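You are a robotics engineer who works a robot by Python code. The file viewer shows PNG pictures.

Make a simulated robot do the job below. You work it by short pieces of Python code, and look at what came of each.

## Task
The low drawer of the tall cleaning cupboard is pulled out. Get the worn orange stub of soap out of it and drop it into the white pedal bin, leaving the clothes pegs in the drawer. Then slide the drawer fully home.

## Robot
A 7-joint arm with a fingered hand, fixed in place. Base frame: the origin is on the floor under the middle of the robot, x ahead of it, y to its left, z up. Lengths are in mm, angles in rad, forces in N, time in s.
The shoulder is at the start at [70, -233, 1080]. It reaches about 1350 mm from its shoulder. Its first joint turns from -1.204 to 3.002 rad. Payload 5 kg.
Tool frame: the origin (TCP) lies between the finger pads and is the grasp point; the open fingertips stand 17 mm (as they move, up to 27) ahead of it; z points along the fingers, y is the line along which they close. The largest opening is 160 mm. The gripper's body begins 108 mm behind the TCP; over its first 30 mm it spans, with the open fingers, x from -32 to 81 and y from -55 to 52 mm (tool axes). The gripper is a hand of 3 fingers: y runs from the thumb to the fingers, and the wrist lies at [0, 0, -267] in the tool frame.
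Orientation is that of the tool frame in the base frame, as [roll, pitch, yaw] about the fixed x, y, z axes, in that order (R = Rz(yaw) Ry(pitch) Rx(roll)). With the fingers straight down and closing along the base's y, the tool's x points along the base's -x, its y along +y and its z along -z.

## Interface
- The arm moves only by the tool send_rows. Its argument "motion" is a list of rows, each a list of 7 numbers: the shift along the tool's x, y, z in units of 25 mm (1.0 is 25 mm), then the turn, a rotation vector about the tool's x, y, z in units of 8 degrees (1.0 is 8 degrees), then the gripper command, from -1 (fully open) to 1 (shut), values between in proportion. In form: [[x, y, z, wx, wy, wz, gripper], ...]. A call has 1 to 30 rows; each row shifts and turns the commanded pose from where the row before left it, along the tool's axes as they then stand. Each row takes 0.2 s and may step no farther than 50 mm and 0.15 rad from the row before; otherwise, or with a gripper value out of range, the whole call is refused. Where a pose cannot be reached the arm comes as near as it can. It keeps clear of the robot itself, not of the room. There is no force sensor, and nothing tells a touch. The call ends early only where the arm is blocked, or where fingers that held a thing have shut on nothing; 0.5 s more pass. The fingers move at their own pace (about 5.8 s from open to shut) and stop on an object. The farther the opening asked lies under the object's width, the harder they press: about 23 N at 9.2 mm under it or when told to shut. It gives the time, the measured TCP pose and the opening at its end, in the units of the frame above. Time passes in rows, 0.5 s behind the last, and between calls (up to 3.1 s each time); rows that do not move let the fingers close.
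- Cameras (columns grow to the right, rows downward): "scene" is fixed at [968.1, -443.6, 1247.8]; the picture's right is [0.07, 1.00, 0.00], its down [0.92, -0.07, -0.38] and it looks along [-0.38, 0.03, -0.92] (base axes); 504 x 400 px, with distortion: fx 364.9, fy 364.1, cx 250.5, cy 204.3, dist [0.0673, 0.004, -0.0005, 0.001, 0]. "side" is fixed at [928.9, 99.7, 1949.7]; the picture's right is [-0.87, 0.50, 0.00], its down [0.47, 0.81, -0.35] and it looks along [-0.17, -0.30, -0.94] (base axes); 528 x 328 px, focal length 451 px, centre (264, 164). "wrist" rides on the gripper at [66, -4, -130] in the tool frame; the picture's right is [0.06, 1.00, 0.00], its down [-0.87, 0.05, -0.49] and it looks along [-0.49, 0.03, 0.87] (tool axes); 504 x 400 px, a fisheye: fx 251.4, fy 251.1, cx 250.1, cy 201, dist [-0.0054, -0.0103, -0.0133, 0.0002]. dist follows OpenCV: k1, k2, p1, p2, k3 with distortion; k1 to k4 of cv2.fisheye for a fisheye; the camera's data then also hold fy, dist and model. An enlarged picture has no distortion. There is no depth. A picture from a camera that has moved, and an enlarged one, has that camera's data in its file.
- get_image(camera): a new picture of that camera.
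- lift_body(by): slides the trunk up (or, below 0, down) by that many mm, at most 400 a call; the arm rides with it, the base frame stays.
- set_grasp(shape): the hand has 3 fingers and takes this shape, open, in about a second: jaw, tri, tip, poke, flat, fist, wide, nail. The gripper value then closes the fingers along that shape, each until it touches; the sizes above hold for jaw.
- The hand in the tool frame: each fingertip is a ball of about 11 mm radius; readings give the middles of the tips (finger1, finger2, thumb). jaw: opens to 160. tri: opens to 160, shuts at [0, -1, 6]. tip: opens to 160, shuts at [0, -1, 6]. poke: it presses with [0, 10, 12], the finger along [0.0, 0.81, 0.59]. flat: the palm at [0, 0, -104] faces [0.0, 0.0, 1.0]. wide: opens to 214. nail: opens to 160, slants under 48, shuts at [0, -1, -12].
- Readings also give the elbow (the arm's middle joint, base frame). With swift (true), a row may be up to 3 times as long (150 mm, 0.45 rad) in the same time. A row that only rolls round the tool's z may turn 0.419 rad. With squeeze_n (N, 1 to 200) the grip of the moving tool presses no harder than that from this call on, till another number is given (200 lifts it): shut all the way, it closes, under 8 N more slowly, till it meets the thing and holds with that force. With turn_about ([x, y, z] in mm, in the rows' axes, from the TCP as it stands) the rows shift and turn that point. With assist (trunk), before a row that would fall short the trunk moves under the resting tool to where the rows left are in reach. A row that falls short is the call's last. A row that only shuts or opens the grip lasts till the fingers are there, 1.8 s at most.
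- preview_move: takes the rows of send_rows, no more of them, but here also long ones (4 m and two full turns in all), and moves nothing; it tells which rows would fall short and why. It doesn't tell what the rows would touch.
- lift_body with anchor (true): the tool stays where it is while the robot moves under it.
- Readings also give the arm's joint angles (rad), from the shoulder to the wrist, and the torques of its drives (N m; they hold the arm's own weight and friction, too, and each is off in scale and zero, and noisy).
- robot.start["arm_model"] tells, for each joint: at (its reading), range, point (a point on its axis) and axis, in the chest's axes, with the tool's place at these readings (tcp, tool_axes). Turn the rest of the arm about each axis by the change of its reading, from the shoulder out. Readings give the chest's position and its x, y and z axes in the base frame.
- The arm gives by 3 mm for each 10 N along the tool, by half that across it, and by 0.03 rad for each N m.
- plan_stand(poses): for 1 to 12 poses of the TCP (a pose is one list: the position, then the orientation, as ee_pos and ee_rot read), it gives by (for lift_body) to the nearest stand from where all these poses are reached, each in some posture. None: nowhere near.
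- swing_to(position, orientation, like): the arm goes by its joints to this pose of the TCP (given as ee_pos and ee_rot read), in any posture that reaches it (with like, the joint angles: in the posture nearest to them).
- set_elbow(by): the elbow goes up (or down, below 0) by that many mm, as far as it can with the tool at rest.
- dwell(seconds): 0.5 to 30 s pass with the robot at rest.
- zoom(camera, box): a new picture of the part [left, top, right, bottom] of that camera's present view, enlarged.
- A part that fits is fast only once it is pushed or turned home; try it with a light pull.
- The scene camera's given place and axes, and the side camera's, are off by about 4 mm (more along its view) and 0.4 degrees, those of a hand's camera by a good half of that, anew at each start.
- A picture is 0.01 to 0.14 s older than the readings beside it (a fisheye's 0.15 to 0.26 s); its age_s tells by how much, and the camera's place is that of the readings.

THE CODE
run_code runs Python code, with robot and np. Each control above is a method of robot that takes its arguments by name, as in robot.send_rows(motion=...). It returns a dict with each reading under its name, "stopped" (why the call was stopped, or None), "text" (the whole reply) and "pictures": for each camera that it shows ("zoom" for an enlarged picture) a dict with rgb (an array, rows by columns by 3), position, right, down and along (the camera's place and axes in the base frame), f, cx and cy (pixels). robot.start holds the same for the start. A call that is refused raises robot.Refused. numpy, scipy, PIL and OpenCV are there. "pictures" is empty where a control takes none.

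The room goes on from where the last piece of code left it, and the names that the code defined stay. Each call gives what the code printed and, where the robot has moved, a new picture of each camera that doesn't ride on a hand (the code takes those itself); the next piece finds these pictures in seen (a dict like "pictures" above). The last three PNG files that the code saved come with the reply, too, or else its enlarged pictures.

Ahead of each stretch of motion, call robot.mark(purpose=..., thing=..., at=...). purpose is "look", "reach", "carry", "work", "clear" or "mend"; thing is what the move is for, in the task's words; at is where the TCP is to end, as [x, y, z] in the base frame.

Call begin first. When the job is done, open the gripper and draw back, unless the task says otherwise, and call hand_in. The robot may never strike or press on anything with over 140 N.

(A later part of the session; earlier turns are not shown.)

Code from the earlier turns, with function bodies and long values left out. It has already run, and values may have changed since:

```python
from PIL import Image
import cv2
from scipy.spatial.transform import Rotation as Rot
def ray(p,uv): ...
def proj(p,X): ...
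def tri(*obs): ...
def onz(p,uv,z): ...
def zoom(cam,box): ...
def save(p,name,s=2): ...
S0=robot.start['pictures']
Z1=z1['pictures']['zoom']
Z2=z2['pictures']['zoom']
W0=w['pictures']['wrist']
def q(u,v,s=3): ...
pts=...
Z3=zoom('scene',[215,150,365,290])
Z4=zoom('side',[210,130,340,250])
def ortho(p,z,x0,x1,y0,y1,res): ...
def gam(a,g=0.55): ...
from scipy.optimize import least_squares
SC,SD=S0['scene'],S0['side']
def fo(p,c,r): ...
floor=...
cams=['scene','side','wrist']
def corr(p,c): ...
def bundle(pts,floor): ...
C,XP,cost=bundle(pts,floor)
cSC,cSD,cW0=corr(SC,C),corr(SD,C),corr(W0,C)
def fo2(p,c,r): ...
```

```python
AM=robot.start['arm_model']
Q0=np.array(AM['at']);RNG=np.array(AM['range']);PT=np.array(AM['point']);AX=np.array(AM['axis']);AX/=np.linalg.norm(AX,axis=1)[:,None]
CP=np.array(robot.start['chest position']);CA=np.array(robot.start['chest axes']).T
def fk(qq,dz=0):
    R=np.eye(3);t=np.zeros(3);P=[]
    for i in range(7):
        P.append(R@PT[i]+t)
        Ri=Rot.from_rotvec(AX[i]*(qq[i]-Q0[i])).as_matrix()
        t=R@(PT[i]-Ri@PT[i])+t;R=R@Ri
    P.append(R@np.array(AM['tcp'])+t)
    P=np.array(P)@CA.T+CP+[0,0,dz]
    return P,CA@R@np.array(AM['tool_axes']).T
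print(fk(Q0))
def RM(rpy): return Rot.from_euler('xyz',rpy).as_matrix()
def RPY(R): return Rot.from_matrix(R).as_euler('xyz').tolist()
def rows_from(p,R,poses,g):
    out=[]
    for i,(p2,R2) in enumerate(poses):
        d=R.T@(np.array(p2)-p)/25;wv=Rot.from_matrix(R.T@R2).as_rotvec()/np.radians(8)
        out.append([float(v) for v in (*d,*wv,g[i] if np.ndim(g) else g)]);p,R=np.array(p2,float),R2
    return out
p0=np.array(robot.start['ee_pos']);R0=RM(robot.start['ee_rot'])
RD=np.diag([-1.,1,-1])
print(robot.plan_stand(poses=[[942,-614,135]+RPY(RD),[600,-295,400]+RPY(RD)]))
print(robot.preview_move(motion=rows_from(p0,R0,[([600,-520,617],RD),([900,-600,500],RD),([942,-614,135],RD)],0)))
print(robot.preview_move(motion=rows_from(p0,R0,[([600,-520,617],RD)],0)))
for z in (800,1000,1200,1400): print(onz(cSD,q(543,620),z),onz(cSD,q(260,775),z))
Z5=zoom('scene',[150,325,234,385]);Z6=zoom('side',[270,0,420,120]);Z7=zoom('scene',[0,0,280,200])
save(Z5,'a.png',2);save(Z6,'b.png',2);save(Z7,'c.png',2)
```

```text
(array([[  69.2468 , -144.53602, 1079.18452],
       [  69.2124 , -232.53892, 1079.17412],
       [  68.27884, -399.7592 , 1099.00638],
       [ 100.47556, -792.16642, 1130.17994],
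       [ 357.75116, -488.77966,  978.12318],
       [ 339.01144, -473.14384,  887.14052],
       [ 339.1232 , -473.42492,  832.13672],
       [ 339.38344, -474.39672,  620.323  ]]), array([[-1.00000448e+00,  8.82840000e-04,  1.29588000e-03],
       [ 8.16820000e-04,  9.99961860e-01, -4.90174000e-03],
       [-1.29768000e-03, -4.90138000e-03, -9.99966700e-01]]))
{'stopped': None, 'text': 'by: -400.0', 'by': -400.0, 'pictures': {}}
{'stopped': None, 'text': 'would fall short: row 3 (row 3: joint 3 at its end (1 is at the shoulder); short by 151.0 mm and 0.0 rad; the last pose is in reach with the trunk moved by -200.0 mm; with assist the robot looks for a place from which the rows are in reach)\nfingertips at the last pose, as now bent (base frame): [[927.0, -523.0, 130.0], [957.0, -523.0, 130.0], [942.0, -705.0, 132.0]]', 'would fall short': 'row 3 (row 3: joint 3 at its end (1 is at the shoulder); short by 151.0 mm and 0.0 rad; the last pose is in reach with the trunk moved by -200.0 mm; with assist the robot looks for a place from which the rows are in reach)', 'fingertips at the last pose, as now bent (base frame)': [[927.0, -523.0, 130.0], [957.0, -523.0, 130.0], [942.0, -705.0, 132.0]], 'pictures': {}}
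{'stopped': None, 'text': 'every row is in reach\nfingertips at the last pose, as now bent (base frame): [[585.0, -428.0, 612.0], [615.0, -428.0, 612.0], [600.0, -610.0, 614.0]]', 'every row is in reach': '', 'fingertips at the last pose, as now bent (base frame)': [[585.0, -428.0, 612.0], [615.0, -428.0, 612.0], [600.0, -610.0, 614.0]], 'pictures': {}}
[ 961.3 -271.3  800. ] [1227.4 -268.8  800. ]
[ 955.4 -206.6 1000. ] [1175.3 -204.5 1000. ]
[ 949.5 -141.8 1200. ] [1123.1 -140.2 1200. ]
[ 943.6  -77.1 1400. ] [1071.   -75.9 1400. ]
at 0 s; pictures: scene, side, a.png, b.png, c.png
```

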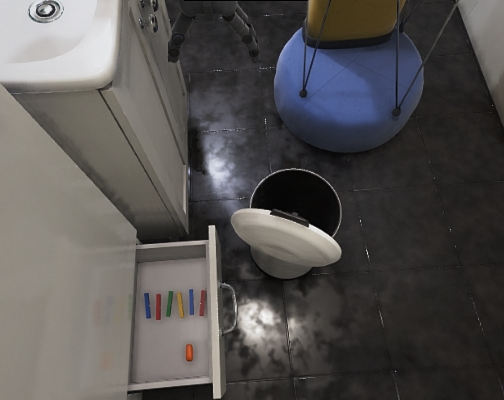

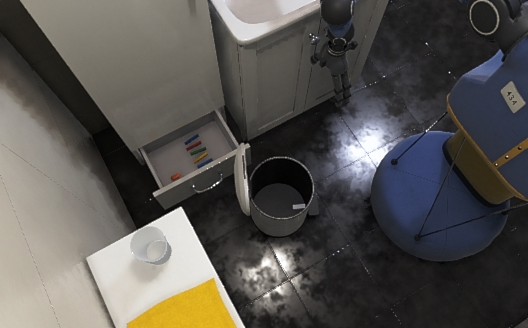

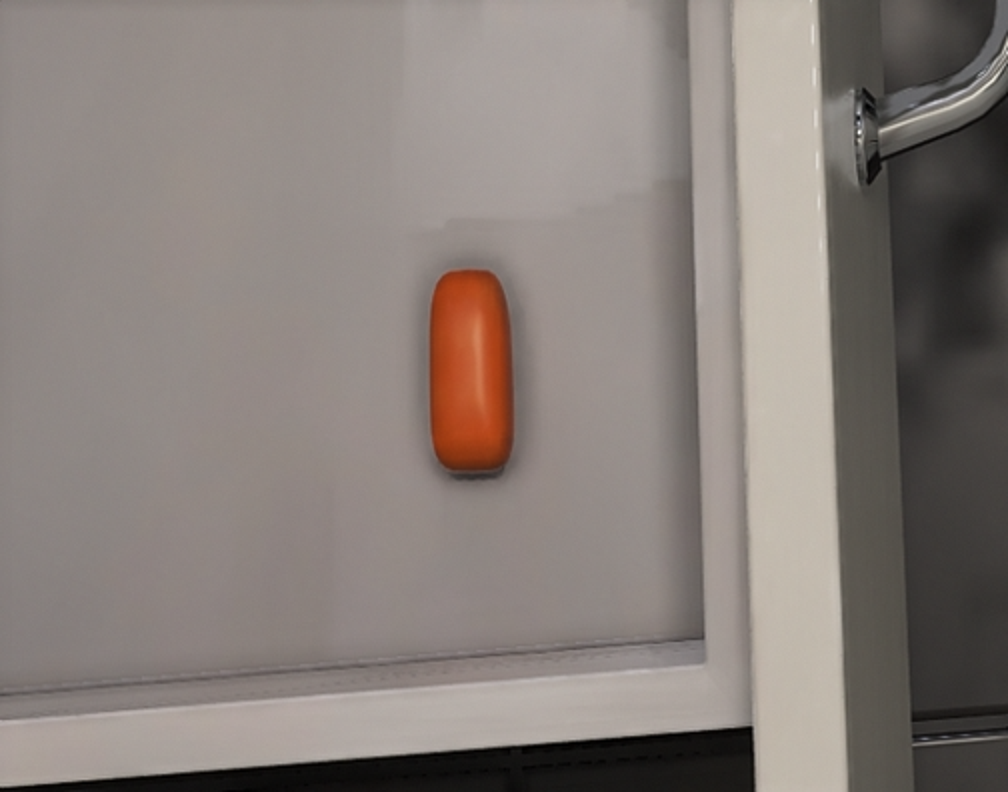

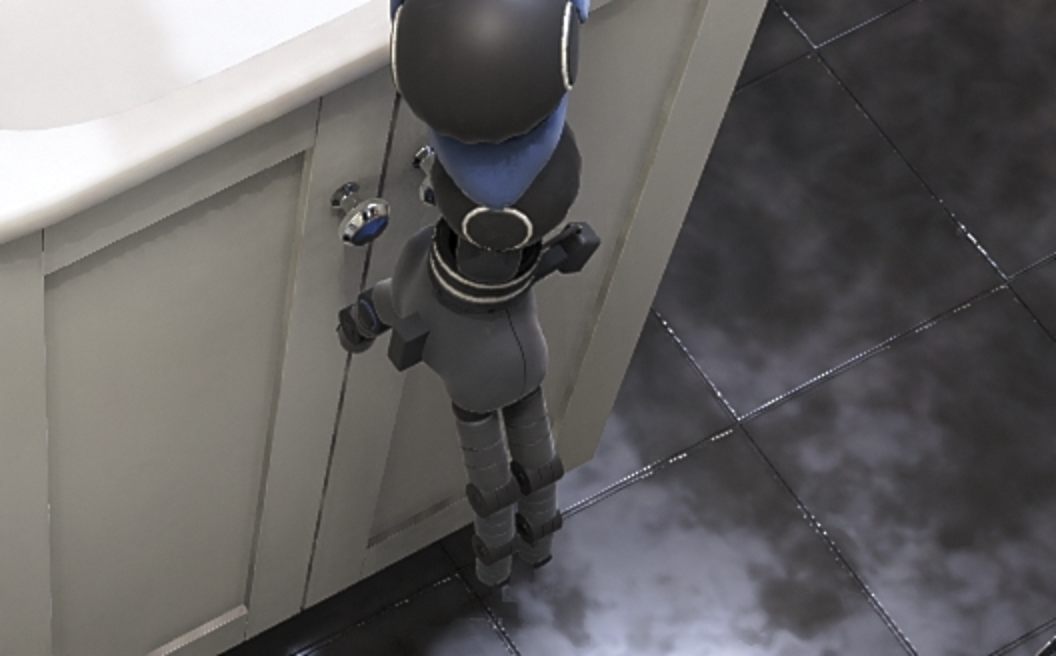

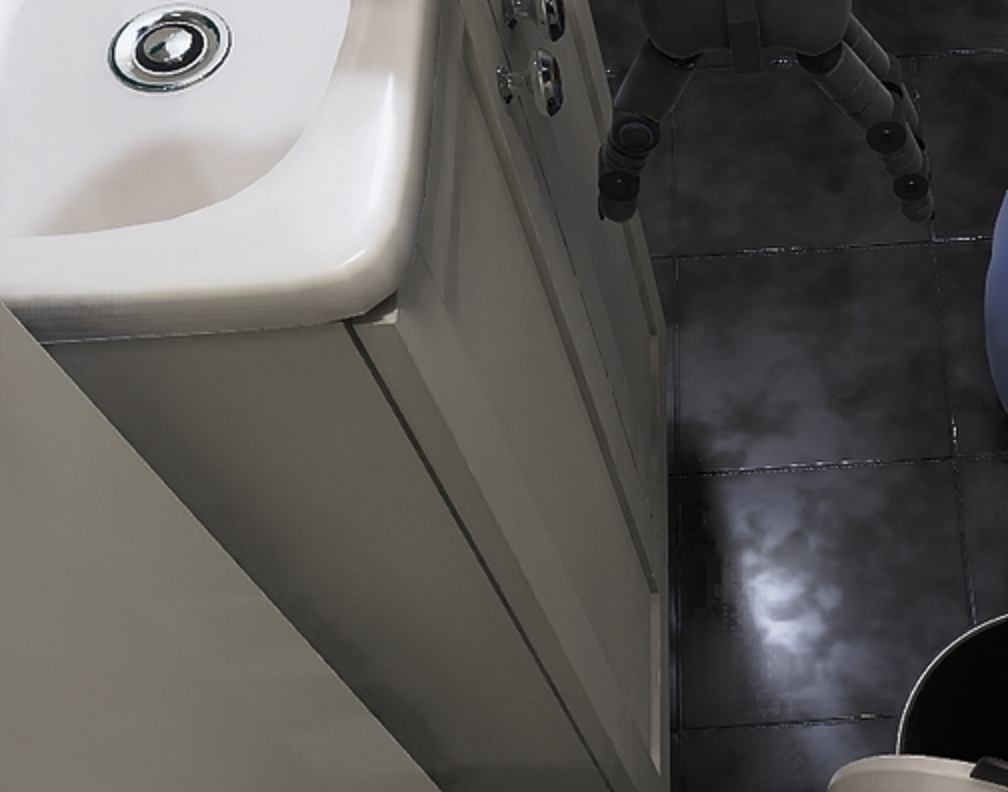

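```python
LIDC=np.array([733,-352,488.]);LIDN=np.array([.92,-.39,0]);LIDN/=np.linalg.norm(LIDN)
def dbox(P,lo,hi):
    d=np.maximum(np.array(lo)-P,P-np.array(hi));return np.linalg.norm(np.maximum(d,0),axis=1)+np.minimum(d.max(1),0)
def dcyl(P,c,n,r,h0,h1):
    v=P-c;a=v@n;rad=np.linalg.norm(v-np.outer(a,n),axis=1)
    d=np.stack([rad-r,np.maximum(h0-a,a-h1)],1);return np.linalg.norm(np.maximum(d,0),axis=1)+np.minimum(d.max(1),0)
OBS={'vanity':lambda P:dbox(P,[-30,-1100,0],[597,-610,850]),
'knobs':lambda P:dbox(P,[230,-620,660],[350,-578,730]),
'tap':lambda P:dbox(P,[230,-1100,850],[350,-860,1060]),
'cupb':lambda P:dbox(P,[629,-1100,0],[1046,-729,2000]),
'cuph':lambda P:dbox(P,[645,-730,880],[700,-685,1250]),
'lid':lambda P:dcyl(P,LIDC,LIDN,130,-10,30),
'bin':lambda P:dcyl(P,np.array([616.5,-299.5,0]),np.array([0,0,1.]),125,0,350),
'shelf':lambda P:dbox(P,[950,-250,880],[1200,400,1010])}
def body(P,R):
    segs=[(P[1],P[3],65),(P[3],P[4],55),(P[4],P[5],47),(P[5],P[7]-R[:,2]*140,45),(P[7]-R[:,2]*140,P[7]-R[:,2]*50,55)]
    S=[];r=[]
    for a,b,rr in segs:
        n=max(2,int(np.linalg.norm(a-b)/20));S+=list(np.linspace(a,b,n));r+=[rr]*n
    S.append(P[7]+R@[66,-4,-135]);r.append(22)
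    return np.array(S),np.array(r)
def clear(qq,dz):
    S,r=body(*fk(qq,dz));return {k:int((f(S)-r).min()) for k,f in OBS.items()}
def ik(p,R,dz,q0,w=1e-2):
    def res(x):
        P,Rr=fk(x,dz);return np.r_[P[7]-p,300*Rot.from_matrix(R.T@Rr).as_rotvec(),w*(x-q0)]
    s=least_squares(res,np.clip(q0,RNG[:,0]+1e-3,RNG[:,1]-1e-3),bounds=(RNG[:,0],RNG[:,1]),max_nfev=60)
    return s.x,np.linalg.norm(s.fun[:6])
rng=np.random.default_rng(0)
def sols(p,R,dz,n=40):
    out=[]
    for i in range(n):
        x,e=ik(np.array(p,float),R,dz,rng.uniform(RNG[:,0],RNG[:,1]))
        if e<1: out.append(x)
    return out
np.set_printoptions(suppress=True,linewidth=200)
for dz in (-220,-300,-400):
    print('dz',dz)
    L=sols([942,-614,138],RD,dz)
    L.sort(key=lambda x:fk(x,dz)[0][3][1])
    for x in L:
        P,_=fk(x,dz);c=clear(x,dz);print(x.round(2),P[3].round(),P[4].round(),{k:v for k,v in c.items() if v<70})
```

```text
-1.   -1.14] [ 536. -464.  647.] [ 870. -647.  456.] {'vanity': 44, 'cupb': 27, 'lid': 25}
[ 1.08  0.44 -0.22  0.06 -0.8  -1.   -1.15] [ 537. -464.  648.] [ 870. -647.  456.] {'vanity': 44, 'cupb': 27, 'lid': 25}
[ 0.86  0.4   0.14  0.44 -0.6  -1.32 -1.38] [ 485. -456.  552.] [ 852. -631.  428.] {'vanity': 35, 'cupb': 42, 'lid': 15}
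[ 1.3   0.44 -2.56  0.41 -0.65  0.77  0.51] [ 558. -453.  689.] [ 910. -557.  472.] {'cupb': 59, 'lid': -7}
[ 1.23  0.4  -2.45  0.26 -0.79  0.78  0.34] [ 556. -429.  657.] [ 920. -552.  472.] {'cupb': 59, 'lid': -29}
[ 1.23  0.4  -2.45  0.24 -0.79  0.79  0.34] [ 556. -427.  655.] [ 920. -551.  471.] {'cupb': 59, 'lid': -32}
[ 1.23  0.4  -2.45  0.24 -0.79  0.79  0.34] [ 556. -427.  654.] [ 920. -551.  471.] {'cupb': 60, 'lid': -32}
[ 1.23  0.4  -2.45  0.24 -0.8   0.79  0.33] [ 556. -426.  654.] [ 920. -551.  471.] {'cupb': 59, 'lid': -32}
[ 1.23  0.39 -2.45  0.24 -0.8   0.79  0.33] [ 556. -426.  653.] [ 920. -551.  471.] {'cupb': 59, 'lid': -33}
[ 1.22  0.39 -2.44  0.23 -0.8   0.79  0.33] [ 556. -425.  653.] [ 920. -551.  471.] {'cupb': 59, 'lid': -33}
[ 1.11  0.31  0.6   0.03  0.79 -0.98 -2.81] [ 557. -423.  654.] [ 916. -540.  457.] {'cupb': 59, 'lid': -41}
[ 0.8   0.32  0.27  0.58 -0.14 -1.43 -1.85] [ 474. -419.  516.] [ 852. -589.  418.] {'vanity': 68, 'cupb': 59, 'lid': -16}
[ 1.1   0.3   0.6   0.06  0.8  -1.   -2.82] [ 557. -419.  649.] [ 917. -539.  456.] {'cupb': 60, 'lid': -45}
[ 0.81  0.28  0.3   0.58  0.19 -1.42 -2.16] [ 483. -401.  517.] [ 865. -562.  419.] {'cupb': 59, 'lid': -41}
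[ 1.14  0.33 -2.52  0.03 -0.79  0.93  0.33] [ 547. -393.  609.] [ 917. -542.  461.] {'cupb': 59, 'lid': -61}
[ 0.98  0.25  0.46  0.32  0.75 -1.21 -2.75] [ 535. -388.  584.] [ 908. -533.  438.] {'cupb': 60, 'lid': -73}
dz -300
[ 1.42  0.54 -2.33  0.59 -0.92  0.57  0.3 ] [ 555. -499.  681.] [ 927. -565.  484.] {'vanity': 46, 'cupb': 59, 'lid': 17}
[ 1.37  0.54 -2.16  0.5  -1.04  0.49  0.15] [ 554. -493.  661.] [ 935. -570.  488.] {'vanity': 51, 'cupb': 59, 'lid': 13}
[ 1.37  0.54 -2.14  0.49 -1.05  0.48  0.13] [ 554. -492.  658.] [ 936. -571.  489.] {'vanity': 52, 'cupb': 59, 'lid': 12}
[ 1.35  0.53 -2.06  0.45 -1.1   0.43  0.08] [ 554. -488.  651.] [ 939. -574.  490.] {'vanity': 55, 'cupb': 59, 'lid': 9}
[ 1.34  0.52 -2.02  0.42 -1.12  0.41  0.04] [ 555. -484.  646.] [ 940. -577.  491.] {'vanity': 57, 'cupb': 59, 'lid': 7}
[ 1.31  0.51 -1.93  0.36 -1.17  0.35 -0.03] [ 556. -476.  637.] [ 943. -582.  493.] {'vanity': 63, 'cupb': 59, 'lid': 2}
[ 1.18  0.49 -0.7   0.14 -1.23 -0.68 -0.63] [ 549. -474.  611.] [ 907. -662.  478.] {'vanity': 42, 'cupb': 12, 'lid': 25}
[ 0.88  0.42  0.21  0.56 -0.95 -1.46 -1.08] [ 485. -468.  481.] [ 860. -659.  416.] {'vanity': 21, 'cupb': 15, 'lid': 32}
[ 1.19  0.48 -0.75  0.1  -1.23 -0.64 -0.63] [ 554. -468.  617.] [ 909. -659.  481.] {'vanity': 50, 'cupb': 14, 'lid': 21}
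[ 1.2   0.48 -0.76  0.1  -1.23 -0.63 -0.63] [ 555. -467.  617.] [ 909. -659.  481.] {'vanity': 50, 'cupb': 14, 'lid': 20}
[ 1.2   0.47 -0.76  0.09 -1.23 -0.63 -0.63] [ 555. -466.  618.] [ 910. -659.  481.] {'vanity': 51, 'cupb': 15, 'lid': 20}
[ 1.29  0.49 -1.84  0.29 -1.2   0.3  -0.11] [ 560. -464.  629.] [ 945. -586.  495.] {'cupb': 59, 'lid': -4}
[ 1.21  0.47 -0.78  0.07 -1.23 -0.61 -0.63] [ 558. -462.  621.] [ 910. -657.  482.] {'vanity': 55, 'cupb': 16, 'lid': 17}
[ 1.21  0.46 -0.79  0.06 -1.22 -0.6  -0.64] [ 560. -459.  623.] [ 910. -657.  483.] {'vanity': 58, 'cupb': 17, 'lid': 16}
[ 1.28  0.46 -1.8   0.23 -1.23  0.28 -0.16] [ 564. -451.  623.] [ 946. -589.  495.] {'cupb': 59, 'lid': -11}
[ 1.28  0.46 -1.8   0.23 -1.23  0.28 -0.16] [ 564. -451.  623.] [ 946. -589.  495.] {'cupb': 59, 'lid': -11}
[1.29 0.34 2.02 0.21 1.23 0.27 2.49] [ 564. -450.  622.] [ 926. -634.  495.] {'cupb': 39, 'lid': 3}
[1.3  0.33 2.02 0.22 1.23 0.27 2.48] [ 565. -448.  622.] [ 926. -634.  495.] {'cupb': 39, 'lid': 2}
[1.3  0.33 2.02 0.23 1.23 0.28 2.48] [ 566. -447.  623.] [ 926. -634.  495.] {'cupb': 39, 'lid': 2}
[ 1.28  0.45 -1.79  0.2  -1.23  0.28 -0.17] [ 565. -446.  621.] [ 946. -589.  495.] {'cupb': 59, 'lid': -15}
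[ 1.23  0.3   1.05  0.09  1.23 -0.62  2.95] [ 570. -432.  618.] [ 953. -560.  481.] {'cupb': 60, 'lid': -35}
[1.33 0.29 2.12 0.36 1.17 0.35 2.35] [ 578. -425.  636.] [ 919. -637.  493.] {'cupb': 37, 'lid': -6}
[ 1.21  0.29  1.01  0.13  1.23 -0.67  2.94] [ 572. -423.  612.] [ 953. -557.  479.] {'cupb': 60, 'lid': -42}
[ 0.77  0.31  0.31  0.8  -0.18 -1.61 -1.82] [ 465. -412.  421.] [ 851. -591.  401.] {'vanity': 69, 'cupb': 59, 'lid': -1, 'bin': 23}
[1.48 0.29 2.57 0.65 0.78 0.64 1.88] [ 597. -410.  699.] [ 888. -631.  480.] {'cupb': 42, 'lid': 4}
[1.4  0.27 2.34 0.52 1.01 0.51 2.14] [ 591. -410.  665.] [ 903. -639.  487.] {'cupb': 35, 'lid': -4}
[1.41 0.27 2.35 0.53 1.   0.52 2.12] [ 592. -410.  667.] [ 902. -638.  487.] {'cupb': 35, 'lid': -3}
[ 1.14  0.24  0.78  0.25  1.22 -0.92  3.  ] [ 571. -392.  581.] [ 952. -540.  462.] {'cupb': 59, 'lid': -74}
dz -400
[ 1.46  0.65 -1.9   0.65 -1.25  0.26  0.06] [ 535. -543.  615.] [ 941. -590.  496.] {'vanity': 2, 'cupb': 59, 'lid': 37}
[ 1.44  0.65 -1.83  0.63 -1.28  0.21  0.02] [ 534. -542.  607.] [ 942. -595.  497.] {'vanity': 2, 'cupb': 59, 'lid': 38}
[ 1.55  0.63 -2.2   0.73 -1.1   0.45  0.22] [ 539. -540.  648.] [ 933. -574.  490.] {'vanity': 4, 'cupb': 59, 'lid': 35}
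[ 1.37  0.64 -1.57  0.56 -1.37  0.02 -0.08] [ 531. -539.  584.] [ 942. -612.  499.] {'vanity': 3, 'cupb': 59, 'lid': 39}
[ 1.35  0.64 -1.5   0.54 -1.39 -0.03 -0.11] [ 531. -538.  578.] [ 942. -617.  499.] {'vanity': 3, 'cupb': 56, 'lid': 40}
[ 1.34  0.64 -1.45  0.53 -1.4  -0.08 -0.12] [ 530. -538.  574.] [ 941. -621.  499.] {'vanity': 2, 'cupb': 52, 'lid': 40}
[ 1.3   0.63 -1.3   0.5  -1.43 -0.2  -0.17] [ 529. -535.  563.] [ 939. -632.  497.] {'vanity': 2, 'cupb': 41, 'lid': 42}
[ 1.3   0.63 -1.27  0.5  -1.44 -0.22 -0.18] [ 529. -534.  561.] [ 938. -634.  497.] {'vanity': 2, 'cupb': 39, 'lid': 42}
[ 0.9   0.33  0.02  0.75  1.06 -1.79 -2.89] [ 508. -413.  377.] [ 919. -525.  385.] {'cupb': 59, 'lid': -27, 'bin': -24}
[ 0.91  0.32  0.01  0.73  1.11 -1.78 -2.94] [ 513. -412.  383.] [ 924. -524.  385.] {'cupb': 59, 'lid': -31, 'bin': -21}
[ 0.92  0.32  0.01  0.72  1.13 -1.78 -2.96] [ 514. -412.  385.] [ 925. -524.  385.] {'cupb': 60, 'lid': -32, 'bin': -21}
[ 0.82  0.3   0.43  0.91 -0.58 -1.8  -1.51] [ 482. -411.  341.] [ 850. -620.  384.] {'vanity': 61, 'cupb': 54, 'lid': 31, 'bin': -16}
[ 0.82  0.29  0.42  0.91 -0.55 -1.8  -1.53] [ 481. -411.  339.] [ 850. -618.  384.] {'vanity': 62, 'cupb': 56, 'lid': 31, 'bin': -16}
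[ 0.78  0.3   0.24  0.96  0.17 -1.79 -2.12] [ 472. -410.  328.] [ 864. -566.  384.] {'cupb': 59, 'lid': 11, 'bin': -23}
[ 1.03  0.28  0.12  0.52  1.41 -1.61  3.  ] [ 550. -393.  435.] [ 955. -521.  401.] {'cupb': 59, 'lid': -68, 'bin': 20}
[ 1.05  0.28  0.15  0.5   1.43 -1.58  2.97] [ 554. -391.  441.] [ 958. -521.  404.] {'cupb': 60, 'lid': -65, 'bin': 26}
[1.67 0.25 2.55 0.87 0.74 0.66 1.78] [ 609. -390.  702.] [ 885. -626.  479.] {'cupb': 48, 'lid': -5}
[1.66 0.24 2.52 0.86 0.79 0.65 1.81] [ 610. -387.  696.] [ 887. -628.  480.] {'cupb': 46, 'lid': -8}
[ 1.07  0.26  0.22  0.47  1.46 -1.5   2.92] [ 561. -386.  453.] [ 963. -522.  412.] {'cupb': 60, 'lid': -68, 'bin': 37}
[ 1.08  0.26  0.24  0.47  1.46 -1.48  2.91] [ 562. -385.  455.] [ 963. -523.  413.] {'cupb': 59, 'lid': -68, 'bin': 39}
[ 1.08  0.26  0.26  0.46  1.47 -1.46  2.9 ] [ 564. -384.  458.] [ 964. -523.  416.] {'cupb': 59, 'lid': -69, 'bin': 41}
[ 1.31  0.18  1.31  0.46  1.47 -0.39  2.56] [ 600. -367.  547.] [ 962. -585.  492.] {'cupb': 59, 'lid': -73}
[1.52 0.18 2.12 0.7  1.17 0.37 2.17] [ 614. -366.  634.] [ 914. -634.  493.] {'cupb': 40, 'lid': -42}
[1.51 0.18 2.06 0.68 1.21 0.32 2.21] [ 614. -365.  625.] [ 918. -632.  494.] {'cupb': 41, 'lid': -47}
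[1.45 0.17 1.87 0.61 1.31 0.15 2.33] [ 611. -363.  600.] [ 931. -624.  498.] {'cupb': 50, 'lid': -61}
[1.44 0.17 1.84 0.6  1.32 0.13 2.34] [ 611. -363.  597.] [ 933. -623.  498.] {'cupb': 51, 'lid': -63}
at 0 s; pictures: none, as the robot has not moved
```

```python
Z8=zoom('side',[176-30,177-19,176+30,177+19]);Z9=zoom('wrist',[170,245,240,305])
Z5['cam']='scene';Z8['cam']='side';Z9['cam']='wrist'
save(Z8,'a.png',2);save(Z9,'b.png',2)
def omask(p):
    a=p['rgb'].astype(float);m=((a[...,0]-a[...,2])>0.5*a[...,0])&(a[...,0]>60)&(a[...,1]>a[...,2]*1.15)&(a[...,1]<0.62*a[...,0])
    n,l,st,ce=cv2.connectedComponentsWithStats(m.astype(np.uint8))
    uv=proj(corr(p,C),[942,-614,133])[0]
    i=min([i for i in range(1,n) if st[i,4]>40],key=lambda i:np.linalg.norm(ce[i]-uv))
    return cv2.convexHull(np.argwhere(l==i)[:,::-1].astype(np.float32))[:,0]
for p in (Z5,Z8,Z9):
    h=omask(p);r=cv2.minAreaRect(h);d=(np.array([942,-614,133])-p['position'])@p['along'];print(r,np.array(r[1])*d/p['f'],p['f'])
```

```text
((235.0, 184.5), (99.0, 40.0), 90.0) [46.3354166  18.72138044] 2213.2
((260.27386474609375, 160.6687774658203), (38.78702163696289, 89.70497131347656), 61.38954162597656) [19.11197556 44.20136291] 3889.3
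((240.7587890625, 254.14010620117188), (70.98648834228516, 35.30611038208008), 86.42366790771484) [37.65198584 18.72673517] 1618.0
at 0 s; pictures: a.png, b.png
```

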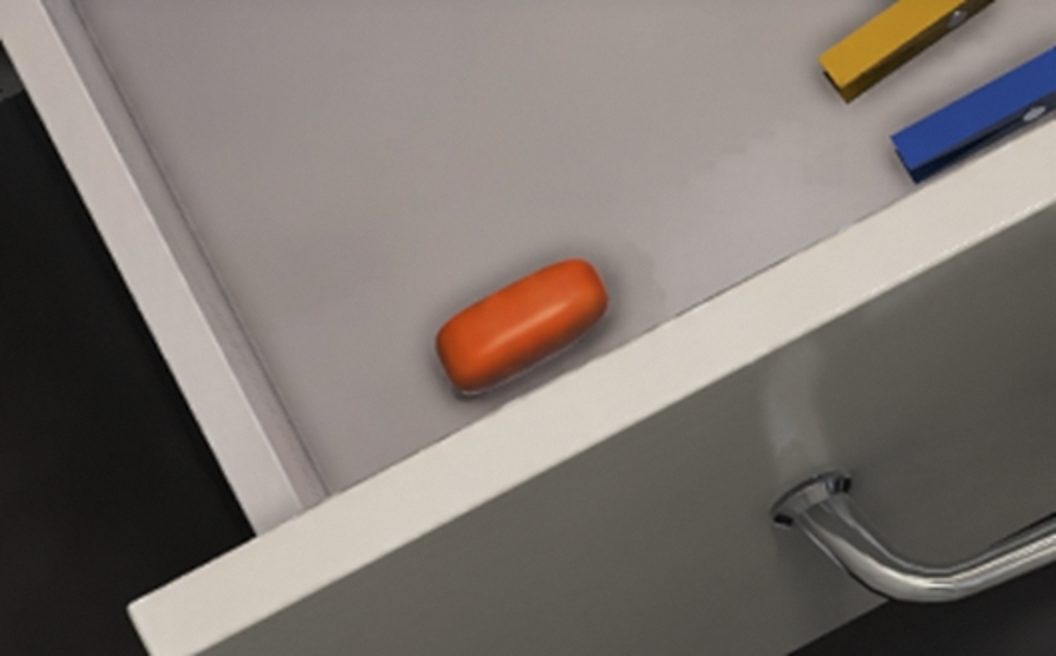

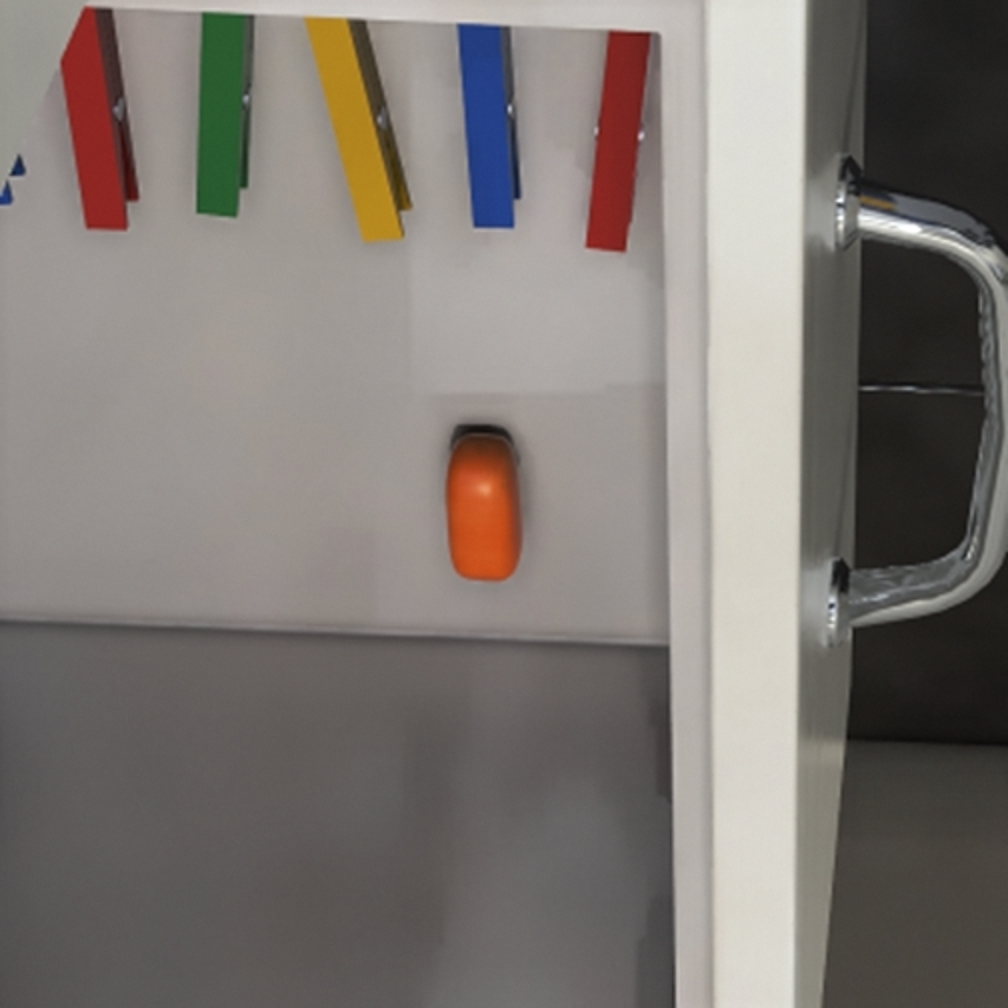

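```python
LIDC=np.array([735,-347,486.]);LIDN=np.array([.93,-.368,0]);LIDN/=np.linalg.norm(LIDN)
OBS['lid']=lambda P:np.minimum(dcyl(P,LIDC,LIDN,127,-8,10),dcyl(P,LIDC,LIDN,90,-8,30))
def Rt(pitch=0,roll=0,yaw=0):
    # pitch>0: fingers point ahead (+x); roll>0: fingers point to +y
    return Rot.from_euler('z',yaw,degrees=True).as_matrix()@Rot.from_euler('x',roll,degrees=True).as_matrix()@Rot.from_euler('y',-pitch,degrees=True).as_matrix()@RD
def jac(x,dz):
    P,R=fk(x,dz);J=np.zeros((6,7))
    for i in range(7):
        y=x.copy();y[i]+=1e-5;P2,R2=fk(y,dz);J[:3,i]=(P2[7]-P[7])/1e-5;J[3:,i]=300*Rot.from_matrix(R2@np.linalg.inv(R)).as_rotvec()/1e-5
    return P,R,J
def step(x,p,R,dz):
    x=x.copy()
    for it in range(25):
        P,Rr,J=jac(x,dz);e=np.r_[p-P[7],300*Rot.from_matrix(R@Rr.T).as_rotvec()]
        if np.linalg.norm(e)<.3:break
        fr=np.ones(7)
        for k in range(3):
            Jf=J*fr;d=Jf.T@np.linalg.solve(Jf@Jf.T+100*np.eye(6),e)
            bad=((x+d<RNG[:,0])|(x+d>RNG[:,1]))&(fr>0)
            if not bad.any():break
            fr[bad]=0
        x=np.clip(x+d*min(1,.1/max(1e-9,abs(d).max())),RNG[:,0],RNG[:,1])
    return x,np.linalg.norm(e)
from scipy.interpolate import PchipInterpolator,CubicSpline
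def path(wps,n,ease=True):
    # smooth path through waypoints [(p,R)...]; returns n poses (without the first)
    Ps=np.array([w[0] for w in wps],float);Ra=wps[0][1]
    rv=np.array([Rot.from_matrix(Ra.T@w[1]).as_rotvec() for w in wps])
    d=np.maximum(np.linalg.norm(np.diff(Ps,axis=0),axis=1),300*np.linalg.norm(np.diff(rv,axis=0),axis=1))
    s=np.r_[0,np.cumsum(d)];s/=s[-1]
    f=PchipInterpolator(s,np.c_[Ps,rv])
    v=np.ones(n)
    if ease and n>=4:
        k=min(3,n//3)
        for i in range(k): v[i]=v[-1-i]=(i+1)/(k+1)
    t=np.cumsum(v)/v.sum()
    return [(a[:3],Ra@Rot.from_rotvec(a[3:]).as_matrix()) for a in f(t)]
def sim(x,poses,dz,every=1):
    for i,(p,R) in enumerate(poses):
        x,e=step(x,np.array(p,float),R,dz);P,_=fk(x,dz)
        if i%every==every-1 or i==len(poses)-1: print(np.round(p),x.round(2),'el',P[3].round(),'w',P[4].round(),round(e,1),{k:v for k,v in clear(x,dz).items() if v<70})
    return x
for dz in (-200,-250,-300):
  for pit,rol in ((0,0),(0,5)):
    print('---',dz,pit,rol)
    R=Rt(pit,rol)
    x=sim(Q0,path([(p0,R0),([600,-520,670],RD),([780,-590,660],R),([940,-614,340-dz],R)],18),0,9)
    x=sim(x,path([([940,-614,340],R),([942,-614,143],R)],8),dz,4)
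```

```text
--- -200 0 0
[ 661. -542.  669.] [-0.86  2.15  0.41  1.88 -0.96  0.19  0.73] el [ 333. -695. 1260.] w [ 649. -528. 1028.] 0.0 {'vanity': 38}
[ 940. -614.  540.] [-1.13  2.48  0.2   1.35 -0.38  0.43  0.81] el [ 489. -573. 1236.] w [ 795. -590.  940.] 95.8 {'cupb': 60, 'cuph': 45}
[ 941. -614.  242.] [-1.13  2.48  0.09  1.45 -0.2   0.31  0.87] el [ 487. -576. 1034.] w [ 747. -604.  698.] 161.7 {'vanity': -22, 'cupb': 58, 'cuph': 44}
[ 942. -614.  143.] [-1.13  2.48  0.03  1.52 -0.13  0.21  0.89] el [ 486. -578. 1033.] w [ 715. -604.  676.] 237.6 {'vanity': -35, 'cupb': 62, 'cuph': 52}
--- -200 0 5
[ 661. -542.  669.] [-0.86  2.14  0.41  1.87 -0.95  0.21  0.71] el [ 329. -699. 1257.] w [ 648. -535. 1028.] 0.0 {'vanity': 36}
[ 940. -614.  540.] [-1.14  2.44  0.22  1.33 -0.35  0.48  0.8 ] el [ 480. -587. 1227.] w [ 791. -610.  936.] 95.3 {'cupb': 48, 'cuph': 26}
[ 941. -614.  242.] [-1.14  2.44  0.11  1.42 -0.17  0.35  0.87] el [ 478. -591. 1025.] w [ 744. -621.  693.] 160.0 {'vanity': -37, 'cupb': 47, 'cuph': 33}
[ 942. -614.  143.] [-1.14  2.44  0.05  1.5  -0.11  0.25  0.88] el [ 477. -592. 1024.] w [ 712. -618.  670.] 234.9 {'vanity': -50, 'cupb': 54, 'cuph': 45}
--- -250 0 0
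[ 648. -536.  669.] [-0.85  2.13  0.4   1.91 -0.97  0.18  0.74] el [ 325. -700. 1260.] w [ 637. -524. 1029.] 0.0 {'vanity': 34}
[ 940. -614.  590.] [-1.14  2.5   0.24  1.27 -0.47  0.52  0.77] el [ 498. -562. 1235.] w [ 825. -583.  964.] 62.5 {'cupb': 60, 'cuph': 55}
[ 941. -614.  242.] [-1.14  2.5   0.14  1.39 -0.29  0.38  0.86] el [ 496. -565.  983.] w [ 779. -590.  666.] 121.1 {'vanity': -17, 'cupb': 63, 'cuph': 62}
[ 942. -614.  143.] [-1.14  2.5   0.05  1.47 -0.15  0.27  0.91] el [ 494. -568.  982.] w [ 736. -600.  633.] 193.2 {'vanity': -26, 'cupb': 63, 'cuph': 68}
--- -250 0 5
[ 648. -536.  669.] [-0.85  2.12  0.4   1.91 -0.96  0.19  0.73] el [ 322. -703. 1258.] w [ 636. -528. 1029.] 0.0 {'vanity': 33}
[ 940. -614.  590.] [-1.15  2.56  0.12  1.23 -0.28  0.64  0.89] el [ 515. -538. 1237.] w [ 830. -599.  957.] 53.2 {'cupb': 53, 'cuph': 53}
[ 941. -614.  242.] [-1.15  2.56  0.04  1.35 -0.15  0.46  0.96] el [ 513. -541.  986.] w [ 785. -596.  663.] 115.0 {'vanity': -1, 'cupb': 64}
[ 942. -614.  143.] [-1.15  2.56  0.03  1.45 -0.15  0.31  0.97] el [ 513. -541.  986.] w [ 755. -580.  638.] 188.7 {'vanity': 0}
--- -300 0 0
[ 642. -534.  669.] [-0.84  2.12  0.4   1.93 -0.97  0.17  0.74] el [ 321. -702. 1259.] w [ 631. -522. 1029.] 0.0 {'vanity': 33}
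[ 940. -614.  640.] [-1.15  2.47  0.37  1.21 -0.66  0.56  0.65] el [ 493. -571. 1230.] w [ 850. -578.  998.] 42.1 {'cupb': 58, 'cuph': 55}
[ 941. -614.  242.] [-1.15  2.47  0.23  1.33 -0.41  0.44  0.79] el [ 491. -575.  927.] w [ 801. -590.  636.] 89.6 {'vanity': -24, 'cupb': 59}
[ 942. -614.  143.] [-1.15  2.47  0.14  1.43 -0.27  0.31  0.85] el [ 489. -577.  926.] w [ 759. -594.  597.] 153.6 {'vanity': -28, 'cupb': 63}
--- -300 0 5
[ 642. -534.  669.] [-0.84  2.12  0.4   1.92 -0.97  0.18  0.74] el [ 319. -704. 1257.] w [ 630. -526. 1029.] 0.0 {'vanity': 32}
[ 940. -614.  640.] [-1.14  2.47  0.31  1.19 -0.54  0.65  0.7 ] el [ 491. -571. 1234.] w [ 844. -600.  996.] 42.8 {'cupb': 45, 'cuph': 41}
[ 941. -614.  242.] [-1.14  2.47  0.18  1.32 -0.31  0.5   0.84] el [ 489. -575.  931.] w [ 795. -606.  637.] 92.4 {'vanity': -30, 'cupb': 51, 'cuph': 66}
[ 942. -614.  143.] [-1.14  2.47  0.12  1.42 -0.24  0.35  0.88] el [ 488. -576.  931.] w [ 759. -598.  603.] 158.3 {'vanity': -30, 'cupb': 64}
at 0 s; pictures: none, as the robot has not moved
```

```python
from scipy.optimize import minimize
def clr(x,dz):
    S,r=body(*fk(x,dz));return np.array([(f(S)-r).min() for f in OBS.values()])
def best(p,R,dz,x0,marg=0.03):
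    x0,_=ik(np.array(p,float),R,dz,np.array(x0))
    def eq(v):
        P,Rr=fk(v[:7],dz);return np.r_[(P[7]-p)/300,Rot.from_matrix(R.T@Rr).as_rotvec()]
    s=minimize(lambda v:-v[7],np.r_[x0,0],method='SLSQP',bounds=[(a+marg,b-marg) for a,b in RNG]+[(-1,1)],constraints=[{'type':'eq','fun':eq},{'type':'ineq','fun':lambda v:clr(v[:7],dz)/300-v[7]}],options={'maxiter':60})
    return s.x[:7],np.linalg.norm(eq(s.x))*300
for pit,rol in ((0,0),(0,5),(8,0),(8,5)):
  for dz in (-120,-160,-200,-240,-280,-340):
    x,e=best([942,-614,143],Rt(pit,rol),dz,[1.4,.5,-2.4,.5,-.8,.6,.4]);P,_=fk(x,dz)
    print(pit,rol,dz,x.round(2),P[3].round(),round(e,1),{k:v for k,v in clear(x,dz).items() if v<70})
for zz in (560,450,380):
    print(robot.preview_move(motion=rows_from(p0,R0,path([(p0,R0),([600,-520,670],RD),([780,-590,660],RD),([940,-614,zz],RD)],24),0))['text'])
```

```text
0 0 -120 [ 1.09  0.36 -2.54  0.16 -0.5   0.82  0.59] [ 528. -412.  687.] 27.0 {'lid': -14}
0 0 -160 [ 1.14  0.37 -2.54  0.18 -0.58  0.85  0.53] [ 540. -414.  670.] 17.4 {'cupb': 68, 'lid': -19}
0 0 -200 [ 1.21  0.39 -2.54  0.23 -0.69  0.84  0.45] [ 552. -424.  662.] 0.0 {'cupb': 59, 'lid': -16}
0 0 -240 [ 1.36  0.48 -2.54  0.51 -0.69  0.72  0.49] [ 561. -471.  703.] 0.0 {'cupb': 59, 'lid': 23}
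0 0 -280 [ 1.45  0.52 -2.54  0.64 -0.72  0.67  0.49] [ 561. -492.  710.] 0.0 {'vanity': 52, 'cupb': 59, 'lid': 36}
0 0 -340 [ 1.57  0.56 -2.54  0.76 -0.78  0.64  0.47] [ 555. -514.  706.] 0.0 {'vanity': 30, 'cupb': 59, 'lid': 46}
0 5 -120 [ 1.08  0.39 -2.54  0.15 -0.41  0.9   0.65] [ 522. -424.  684.] 30.3 {'cupb': 57, 'lid': 0}
0 5 -160 [ 1.13  0.39 -2.54  0.16 -0.49  0.94  0.58] [ 533. -426.  666.] 19.8 {'cupb': 52, 'lid': -4}
0 5 -200 [ 1.18  0.4  -2.54  0.18 -0.58  0.97  0.51] [ 545. -429.  651.] 14.3 {'cupb': 48, 'lid': -10}
0 5 -240 [ 1.33  0.48 -2.54  0.44 -0.64  0.84  0.49] [ 556. -472.  688.] 0.0 {'vanity': 65, 'cupb': 44, 'lid': 26}
0 5 -280 [ 1.43  0.53 -2.54  0.58 -0.67  0.78  0.49] [ 556. -496.  699.] 0.0 {'vanity': 45, 'cupb': 44, 'lid': 43}
0 5 -340 [ 1.38  0.56 -2.    0.45 -1.18  0.48 -0.  ] [ 551. -503.  633.] 0.0 {'vanity': 37, 'cupb': 44, 'lid': 37}
8 0 -120 [ 1.14  0.43 -2.54  0.32 -0.39  0.67  0.65] [ 529. -446.  715.] 0.0 {'cupb': 60, 'lid': 14}
8 0 -160 [ 1.28  0.5  -2.54  0.56 -0.43  0.57  0.64] [ 541. -485.  745.] 0.0 {'vanity': 50, 'cupb': 60, 'lid': 41}
8 0 -200 [ 1.37  0.55 -2.54  0.69 -0.47  0.52  0.62] [ 543. -509.  753.] 0.0 {'vanity': 32, 'cupb': 60, 'lid': 54}
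8 0 -240 [ 1.45  0.59 -2.54  0.79 -0.51  0.48  0.6 ] [ 541. -528.  753.] 0.0 {'vanity': 17, 'cupb': 60, 'lid': 63}
8 0 -280 [ 1.53  0.62 -2.54  0.88 -0.56  0.46  0.59] [ 536. -543.  749.] 0.0 {'vanity': 2, 'cupb': 60, 'lid': 68}
8 0 -340 [ 1.63  0.66 -2.54  0.97 -0.63  0.44  0.57] [ 526. -561.  737.] 0.0 {'vanity': -15, 'knobs': 52, 'cupb': 60}
8 5 -120 [ 1.06  0.4  -2.54  0.14 -0.26  0.86  0.74] [ 512. -432.  674.] 11.8 {'cupb': 47, 'lid': 8}
8 5 -160 [ 1.22  0.51 -2.4   0.44 -0.49  0.66  0.51] [ 531. -484.  719.] 0.0 {'vanity': 44, 'cupb': 44, 'lid': 44}
8 5 -200 [ 1.24  0.58 -2.1   0.5  -0.76  0.49  0.23] [ 525. -511.  703.] 0.3 {'vanity': 23, 'cupb': 44, 'lid': 58}
8 5 -240 [ 1.44  0.6  -2.54  0.75 -0.45  0.58  0.62] [ 535. -534.  745.] 0.0 {'vanity': 7, 'cupb': 44}
8 5 -280 [ 1.51  0.64 -2.54  0.84 -0.5   0.56  0.6 ] [ 531. -549.  742.] 0.0 {'vanity': -5, 'knobs': 63, 'cupb': 44}
8 5 -340 [ 1.62  0.68 -2.54  0.94 -0.57  0.54  0.57] [ 521. -568.  731.] 0.0 {'vanity': -22, 'knobs': 45, 'cupb': 44}
every row is in reach
fingertips at the last pose, as now bent (base frame): [[925.0, -523.0, 555.0], [955.0, -523.0, 555.0], [940.0, -705.0, 557.0]]
every row is in reach
fingertips at the last pose, as now bent (base frame): [[925.0, -523.0, 445.0], [955.0, -523.0, 445.0], [940.0, -705.0, 447.0]]
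every row is in reach
fingertips at the last pose, as now bent (base frame): [[925.0, -523.0, 375.0], [955.0, -523.0, 375.0], [940.0, -705.0, 377.0]]
at 0 s; pictures: scene, side
```

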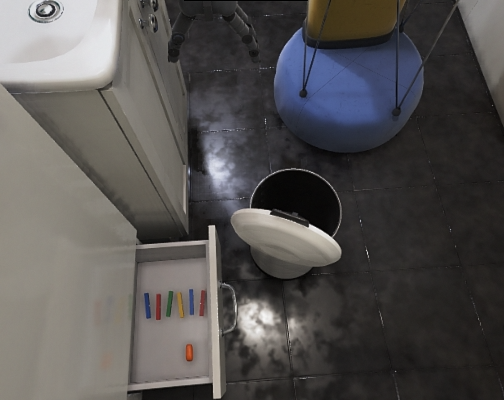

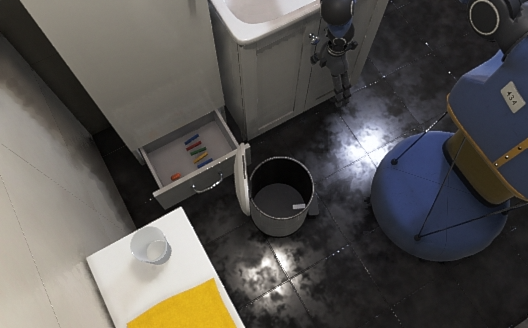

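```python
xh,e=ik(np.array([942,-614,460.]),RD,0,np.array([1.5,.54,-2.5,.7,-.75,.65,.48]));print(xh.round(2),e)
for t in np.linspace(0,1,11):
    x=Q0+(xh-Q0)*t;P,R=fk(x,0);print(round(t,1),P[7].round(),R[:,2].round(2),'el',P[3].round(),{k:v for k,v in clear(x,0).items() if v<90})
for p in ([400,-480,630],[480,-485,645],[600,-495,655],[760,-580,640]):
    print(p)
    L=[x for x in sols(p,RD,0,30) if x[4]<0.3]
    L.sort(key=lambda x:fk(x,0)[0][3][2])
    for x in L[::max(1,len(L)//7)]:
        P,_=fk(x,0);print('  ',x.round(2),P[3].round(),{k:v for k,v in clear(x,0).items() if v<70})
```

```text
[ 1.52  0.55 -2.51  0.71 -0.78  0.64  0.46] 2.2063837056101176e-05
0.0 [ 339. -474.  620.] [ 0. -0. -1.] el [ 100. -792. 1130.] {'vanity': 80, 'knobs': 48}
0.1 [ 363. -471.  556.] [-0.07  0.13 -0.99] el [ 102. -794. 1064.] {'vanity': 36, 'knobs': 36, 'tap': 79}
0.2 [ 388. -457.  489.] [-0.12  0.26 -0.96] el [ 122. -788. 1002.] {'vanity': -36, 'knobs': 42, 'tap': 65}
0.3 [ 415. -438.  424.] [-0.17  0.36 -0.92] el [ 158. -773.  949.] {'vanity': -81, 'knobs': 32, 'tap': 48}
0.4 [ 446. -420.  363.] [-0.21  0.42 -0.88] el [ 208. -751.  908.] {'vanity': -102, 'knobs': 10, 'tap': 46, 'bin': 50}
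0.5 [ 484. -411.  311.] [-0.24  0.44 -0.86] el [ 267. -722.  883.] {'vanity': -108, 'knobs': 15, 'tap': 73, 'bin': 0}
0.6 [ 534. -418.  274.] [-0.26  0.42 -0.87] el [ 332. -687.  876.] {'vanity': -97, 'knobs': 41, 'lid': 56, 'bin': -24}
0.7 [ 603. -446.  258.] [-0.26  0.36 -0.89] el [ 398. -647.  887.] {'vanity': -72, 'knobs': 88, 'lid': 24, 'bin': -15}
0.8 [ 696. -494.  274.] [-0.22  0.27 -0.94] el [ 460. -604.  917.] {'vanity': -37, 'cuph': 89, 'lid': 27, 'bin': 46}
0.9 [ 812. -554.  337.] [-0.13  0.15 -0.98] el [ 514. -557.  963.] {'vanity': 6, 'cupb': 88, 'cuph': 73}
1.0 [ 942. -614.  460.] [ 0.  0. -1.] el [ 557. -507. 1022.] {'cupb': 59}
[400, -480, 630]
   [ 0.32  1.51 -0.54  2.41 -1.47 -0.2   0.86] [ 116. -792. 1040.] {'knobs': 55, 'tap': 67}
   [ 1.19  1.54 -1.44  2.41 -1.41 -0.2   0.86] [ 121. -793. 1063.] {'knobs': 55, 'tap': 62}
   [ 1.54  1.54 -1.8   2.41 -1.4  -0.19  0.86] [ 123. -793. 1069.] {'knobs': 55, 'tap': 61}
   [-1.    1.62  0.72  2.41 -1.36 -0.19  0.86] [ 127. -792. 1083.] {'knobs': 55, 'tap': 60}
   [-0.69  1.65  0.38  2.41 -1.32 -0.19  0.86] [ 132. -791. 1102.] {'knobs': 55, 'tap': 61}
   [-0.55  1.7   0.2   2.42 -1.26 -0.19  0.86] [ 141. -789. 1126.] {'knobs': 55, 'tap': 66}
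   [-0.57  2.26 -0.23  2.42 -0.54 -0.15  0.9 ] [ 288. -672. 1354.] {'knobs': 55}
[480, -485, 645]
   [ 1.33  1.43 -1.49  2.27 -1.47 -0.13  0.83] [ 181. -784. 1054.] {'vanity': 69, 'tap': 25}
   [ 1.33  1.43 -1.49  2.27 -1.47 -0.13  0.83] [ 181. -784. 1054.] {'vanity': 69, 'tap': 25}
   [ 2.1   1.38 -2.36  2.28 -1.3  -0.1   0.84] [ 196. -779. 1122.] {'vanity': 69, 'tap': 42}
   [-0.87  1.81  0.56  2.28 -1.23 -0.09  0.85] [ 204. -774. 1152.] {'vanity': 69, 'tap': 63}
   [-0.74  1.88  0.36  2.28 -1.13 -0.08  0.86] [ 217. -764. 1191.] {'vanity': 69}
   [-0.7   1.91  0.3   2.28 -1.08 -0.07  0.86] [ 224. -758. 1207.] {'vanity': 69}
   [-0.61  2.12  0.05  2.29 -0.81 -0.04  0.9 ] [ 269. -711. 1299.] {'vanity': 69}
   [-0.61  2.13  0.04  2.29 -0.81 -0.03  0.9 ] [ 270. -709. 1301.] {'vanity': 69}
   [-0.63  2.35 -0.13  2.3  -0.52 -0.01  0.94] [ 328. -637. 1374.] {'vanity': 69}
   [-0.68  2.57 -0.27  2.3  -0.24  0.    0.98] [ 391. -547. 1418.] {'vanity': 69}
[600, -495, 655]
   [ 1.5   1.27 -1.63  2.01 -1.47 -0.07  0.74] [ 269. -758. 1063.] {'vanity': 60, 'tap': 36}
   [ 1.5   1.27 -1.63  2.01 -1.47 -0.07  0.74] [ 269. -758. 1063.] {'vanity': 60, 'tap': 36}
   [ 1.5   1.27 -1.63  2.01 -1.47 -0.07  0.74] [ 269. -758. 1063.] {'vanity': 60, 'tap': 36}
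   [ 1.51  1.27 -1.64  2.01 -1.46 -0.07  0.74] [ 269. -758. 1064.] {'vanity': 60, 'tap': 36}
   [ 1.65  1.27 -1.81  2.02 -1.41 -0.05  0.75] [ 272. -757. 1086.] {'vanity': 60, 'tap': 40}
   [ 1.76  1.25 -1.96  2.02 -1.36 -0.03  0.75] [ 275. -756. 1105.] {'vanity': 60, 'tap': 48}
   [ 1.92  1.23 -2.16  2.03 -1.29 -0.01  0.76] [ 281. -751. 1134.] {'vanity': 60, 'tap': 66}
   [-0.86  2.09  0.44  2.05 -0.99  0.08  0.83] [ 312. -713. 1244.] {'vanity': 60}
   [-0.73  2.5  -0.06  2.07 -0.42  0.19  0.98] [ 398. -570. 1387.] {'vanity': 60}
[760, -580, 640]
   [ 1.46  1.09 -1.57  1.49 -1.47 -0.04  0.4 ] [ 359. -714. 1047.] {'cupb': 42, 'cuph': 5}
   [ 1.46  1.09 -1.57  1.49 -1.47 -0.04  0.4 ] [ 359. -714. 1047.] {'cupb': 42, 'cuph': 5}
   [ 1.46  1.09 -1.57  1.49 -1.47 -0.04  0.4 ] [ 359. -714. 1047.] {'cupb': 42, 'cuph': 5}
   [ 1.47  1.09 -1.58  1.49 -1.46 -0.04  0.4 ] [ 359. -714. 1048.] {'cupb': 42, 'cuph': 5}
   [ 1.69  1.08 -1.92  1.52 -1.32  0.07  0.44] [ 366. -710. 1102.] {'cupb': 49, 'cuph': 12}
   [-1.15  2.17  0.71  1.56 -1.06  0.24  0.55] [ 388. -683. 1190.] {'cupb': 65, 'cuph': 29}
   [-0.95  2.44  0.16  1.62 -0.58  0.42  0.79] [ 441. -592. 1301.] {'cuph': 64}
   [-0.94  2.45  0.13  1.62 -0.55  0.43  0.81] [ 445. -585. 1306.] {'cuph': 66}
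   [-0.94  2.49  0.08  1.62 -0.48  0.44  0.84] [ 453. -570. 1315.] {}
at 0 s; pictures: none, as the robot has not moved
```

```python
def G(w): return 1-2*w/160
def show(r):
    print({k:r[k] for k in ('stopped','clock','ee_pos','ee_rot','width','fingertips','joint angles','joint torques','elbow','chest position','chest axes') if k in r})
    dz=r['chest position'][2]-CP[2];print('clear',clear(np.array(r['joint angles']),dz))
poses=path([(p0,R0),([470,-476,668],RD),([620,-484,685],RD),([770,-515,665],RD),([880,-577,580],RD),([942,-614,460],RD)],25)
rows=rows_from(p0,R0,poses,G(34))
pv=robot.preview_move(motion=rows);print(pv['text'])
if 'every row is in reach' in pv['text']:
    robot.mark(purpose='reach',thing='orange stub of soap',at=[942,-614,146])
    r=robot.send_rows(motion=rows);show(r)
    W1=robot.get_image(camera='wrist')['pictures']['wrist'];W1['cam']='wrist';save(W1,'a.png',2)
```

```text
every row is in reach
fingertips at the last pose, as now bent (base frame): [[927.0, -523.0, 455.0], [957.0, -523.0, 455.0], [942.0, -705.0, 457.0]]
{'stopped': None, 'clock': 11.4, 'ee_pos': [942.0, -614.1, 462.0], 'ee_rot': [3.139, 0.0, -3.141], 'width': 34.2, 'fingertips': [[15.4, 27.3, 5.5], [-15.6, 27.1, 5.8], [-0.4, -29.0, 4.9]], 'joint angles': [1.436, 0.6, -2.128, 0.639, -1.065, 0.415, 0.182], 'joint torques': [55.36, 7.3, 9.09, -5.11, -0.37, -0.06, -0.23], 'elbow': [544.9, -526.0, 995.0], 'chest position': [5.6, -4.7, 1077.3], 'chest axes': [[1.0, 0.0001, -0.0053], [-0.0001, 1.0, 0.005], [0.0053, -0.005, 1.0]]}
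clear {'vanity': 77, 'knobs': 252, 'tap': 323, 'cupb': 63, 'cuph': 85, 'lid': 214, 'bin': 309, 'shelf': 270}
at 11 s; pictures: scene, side, a.png
```

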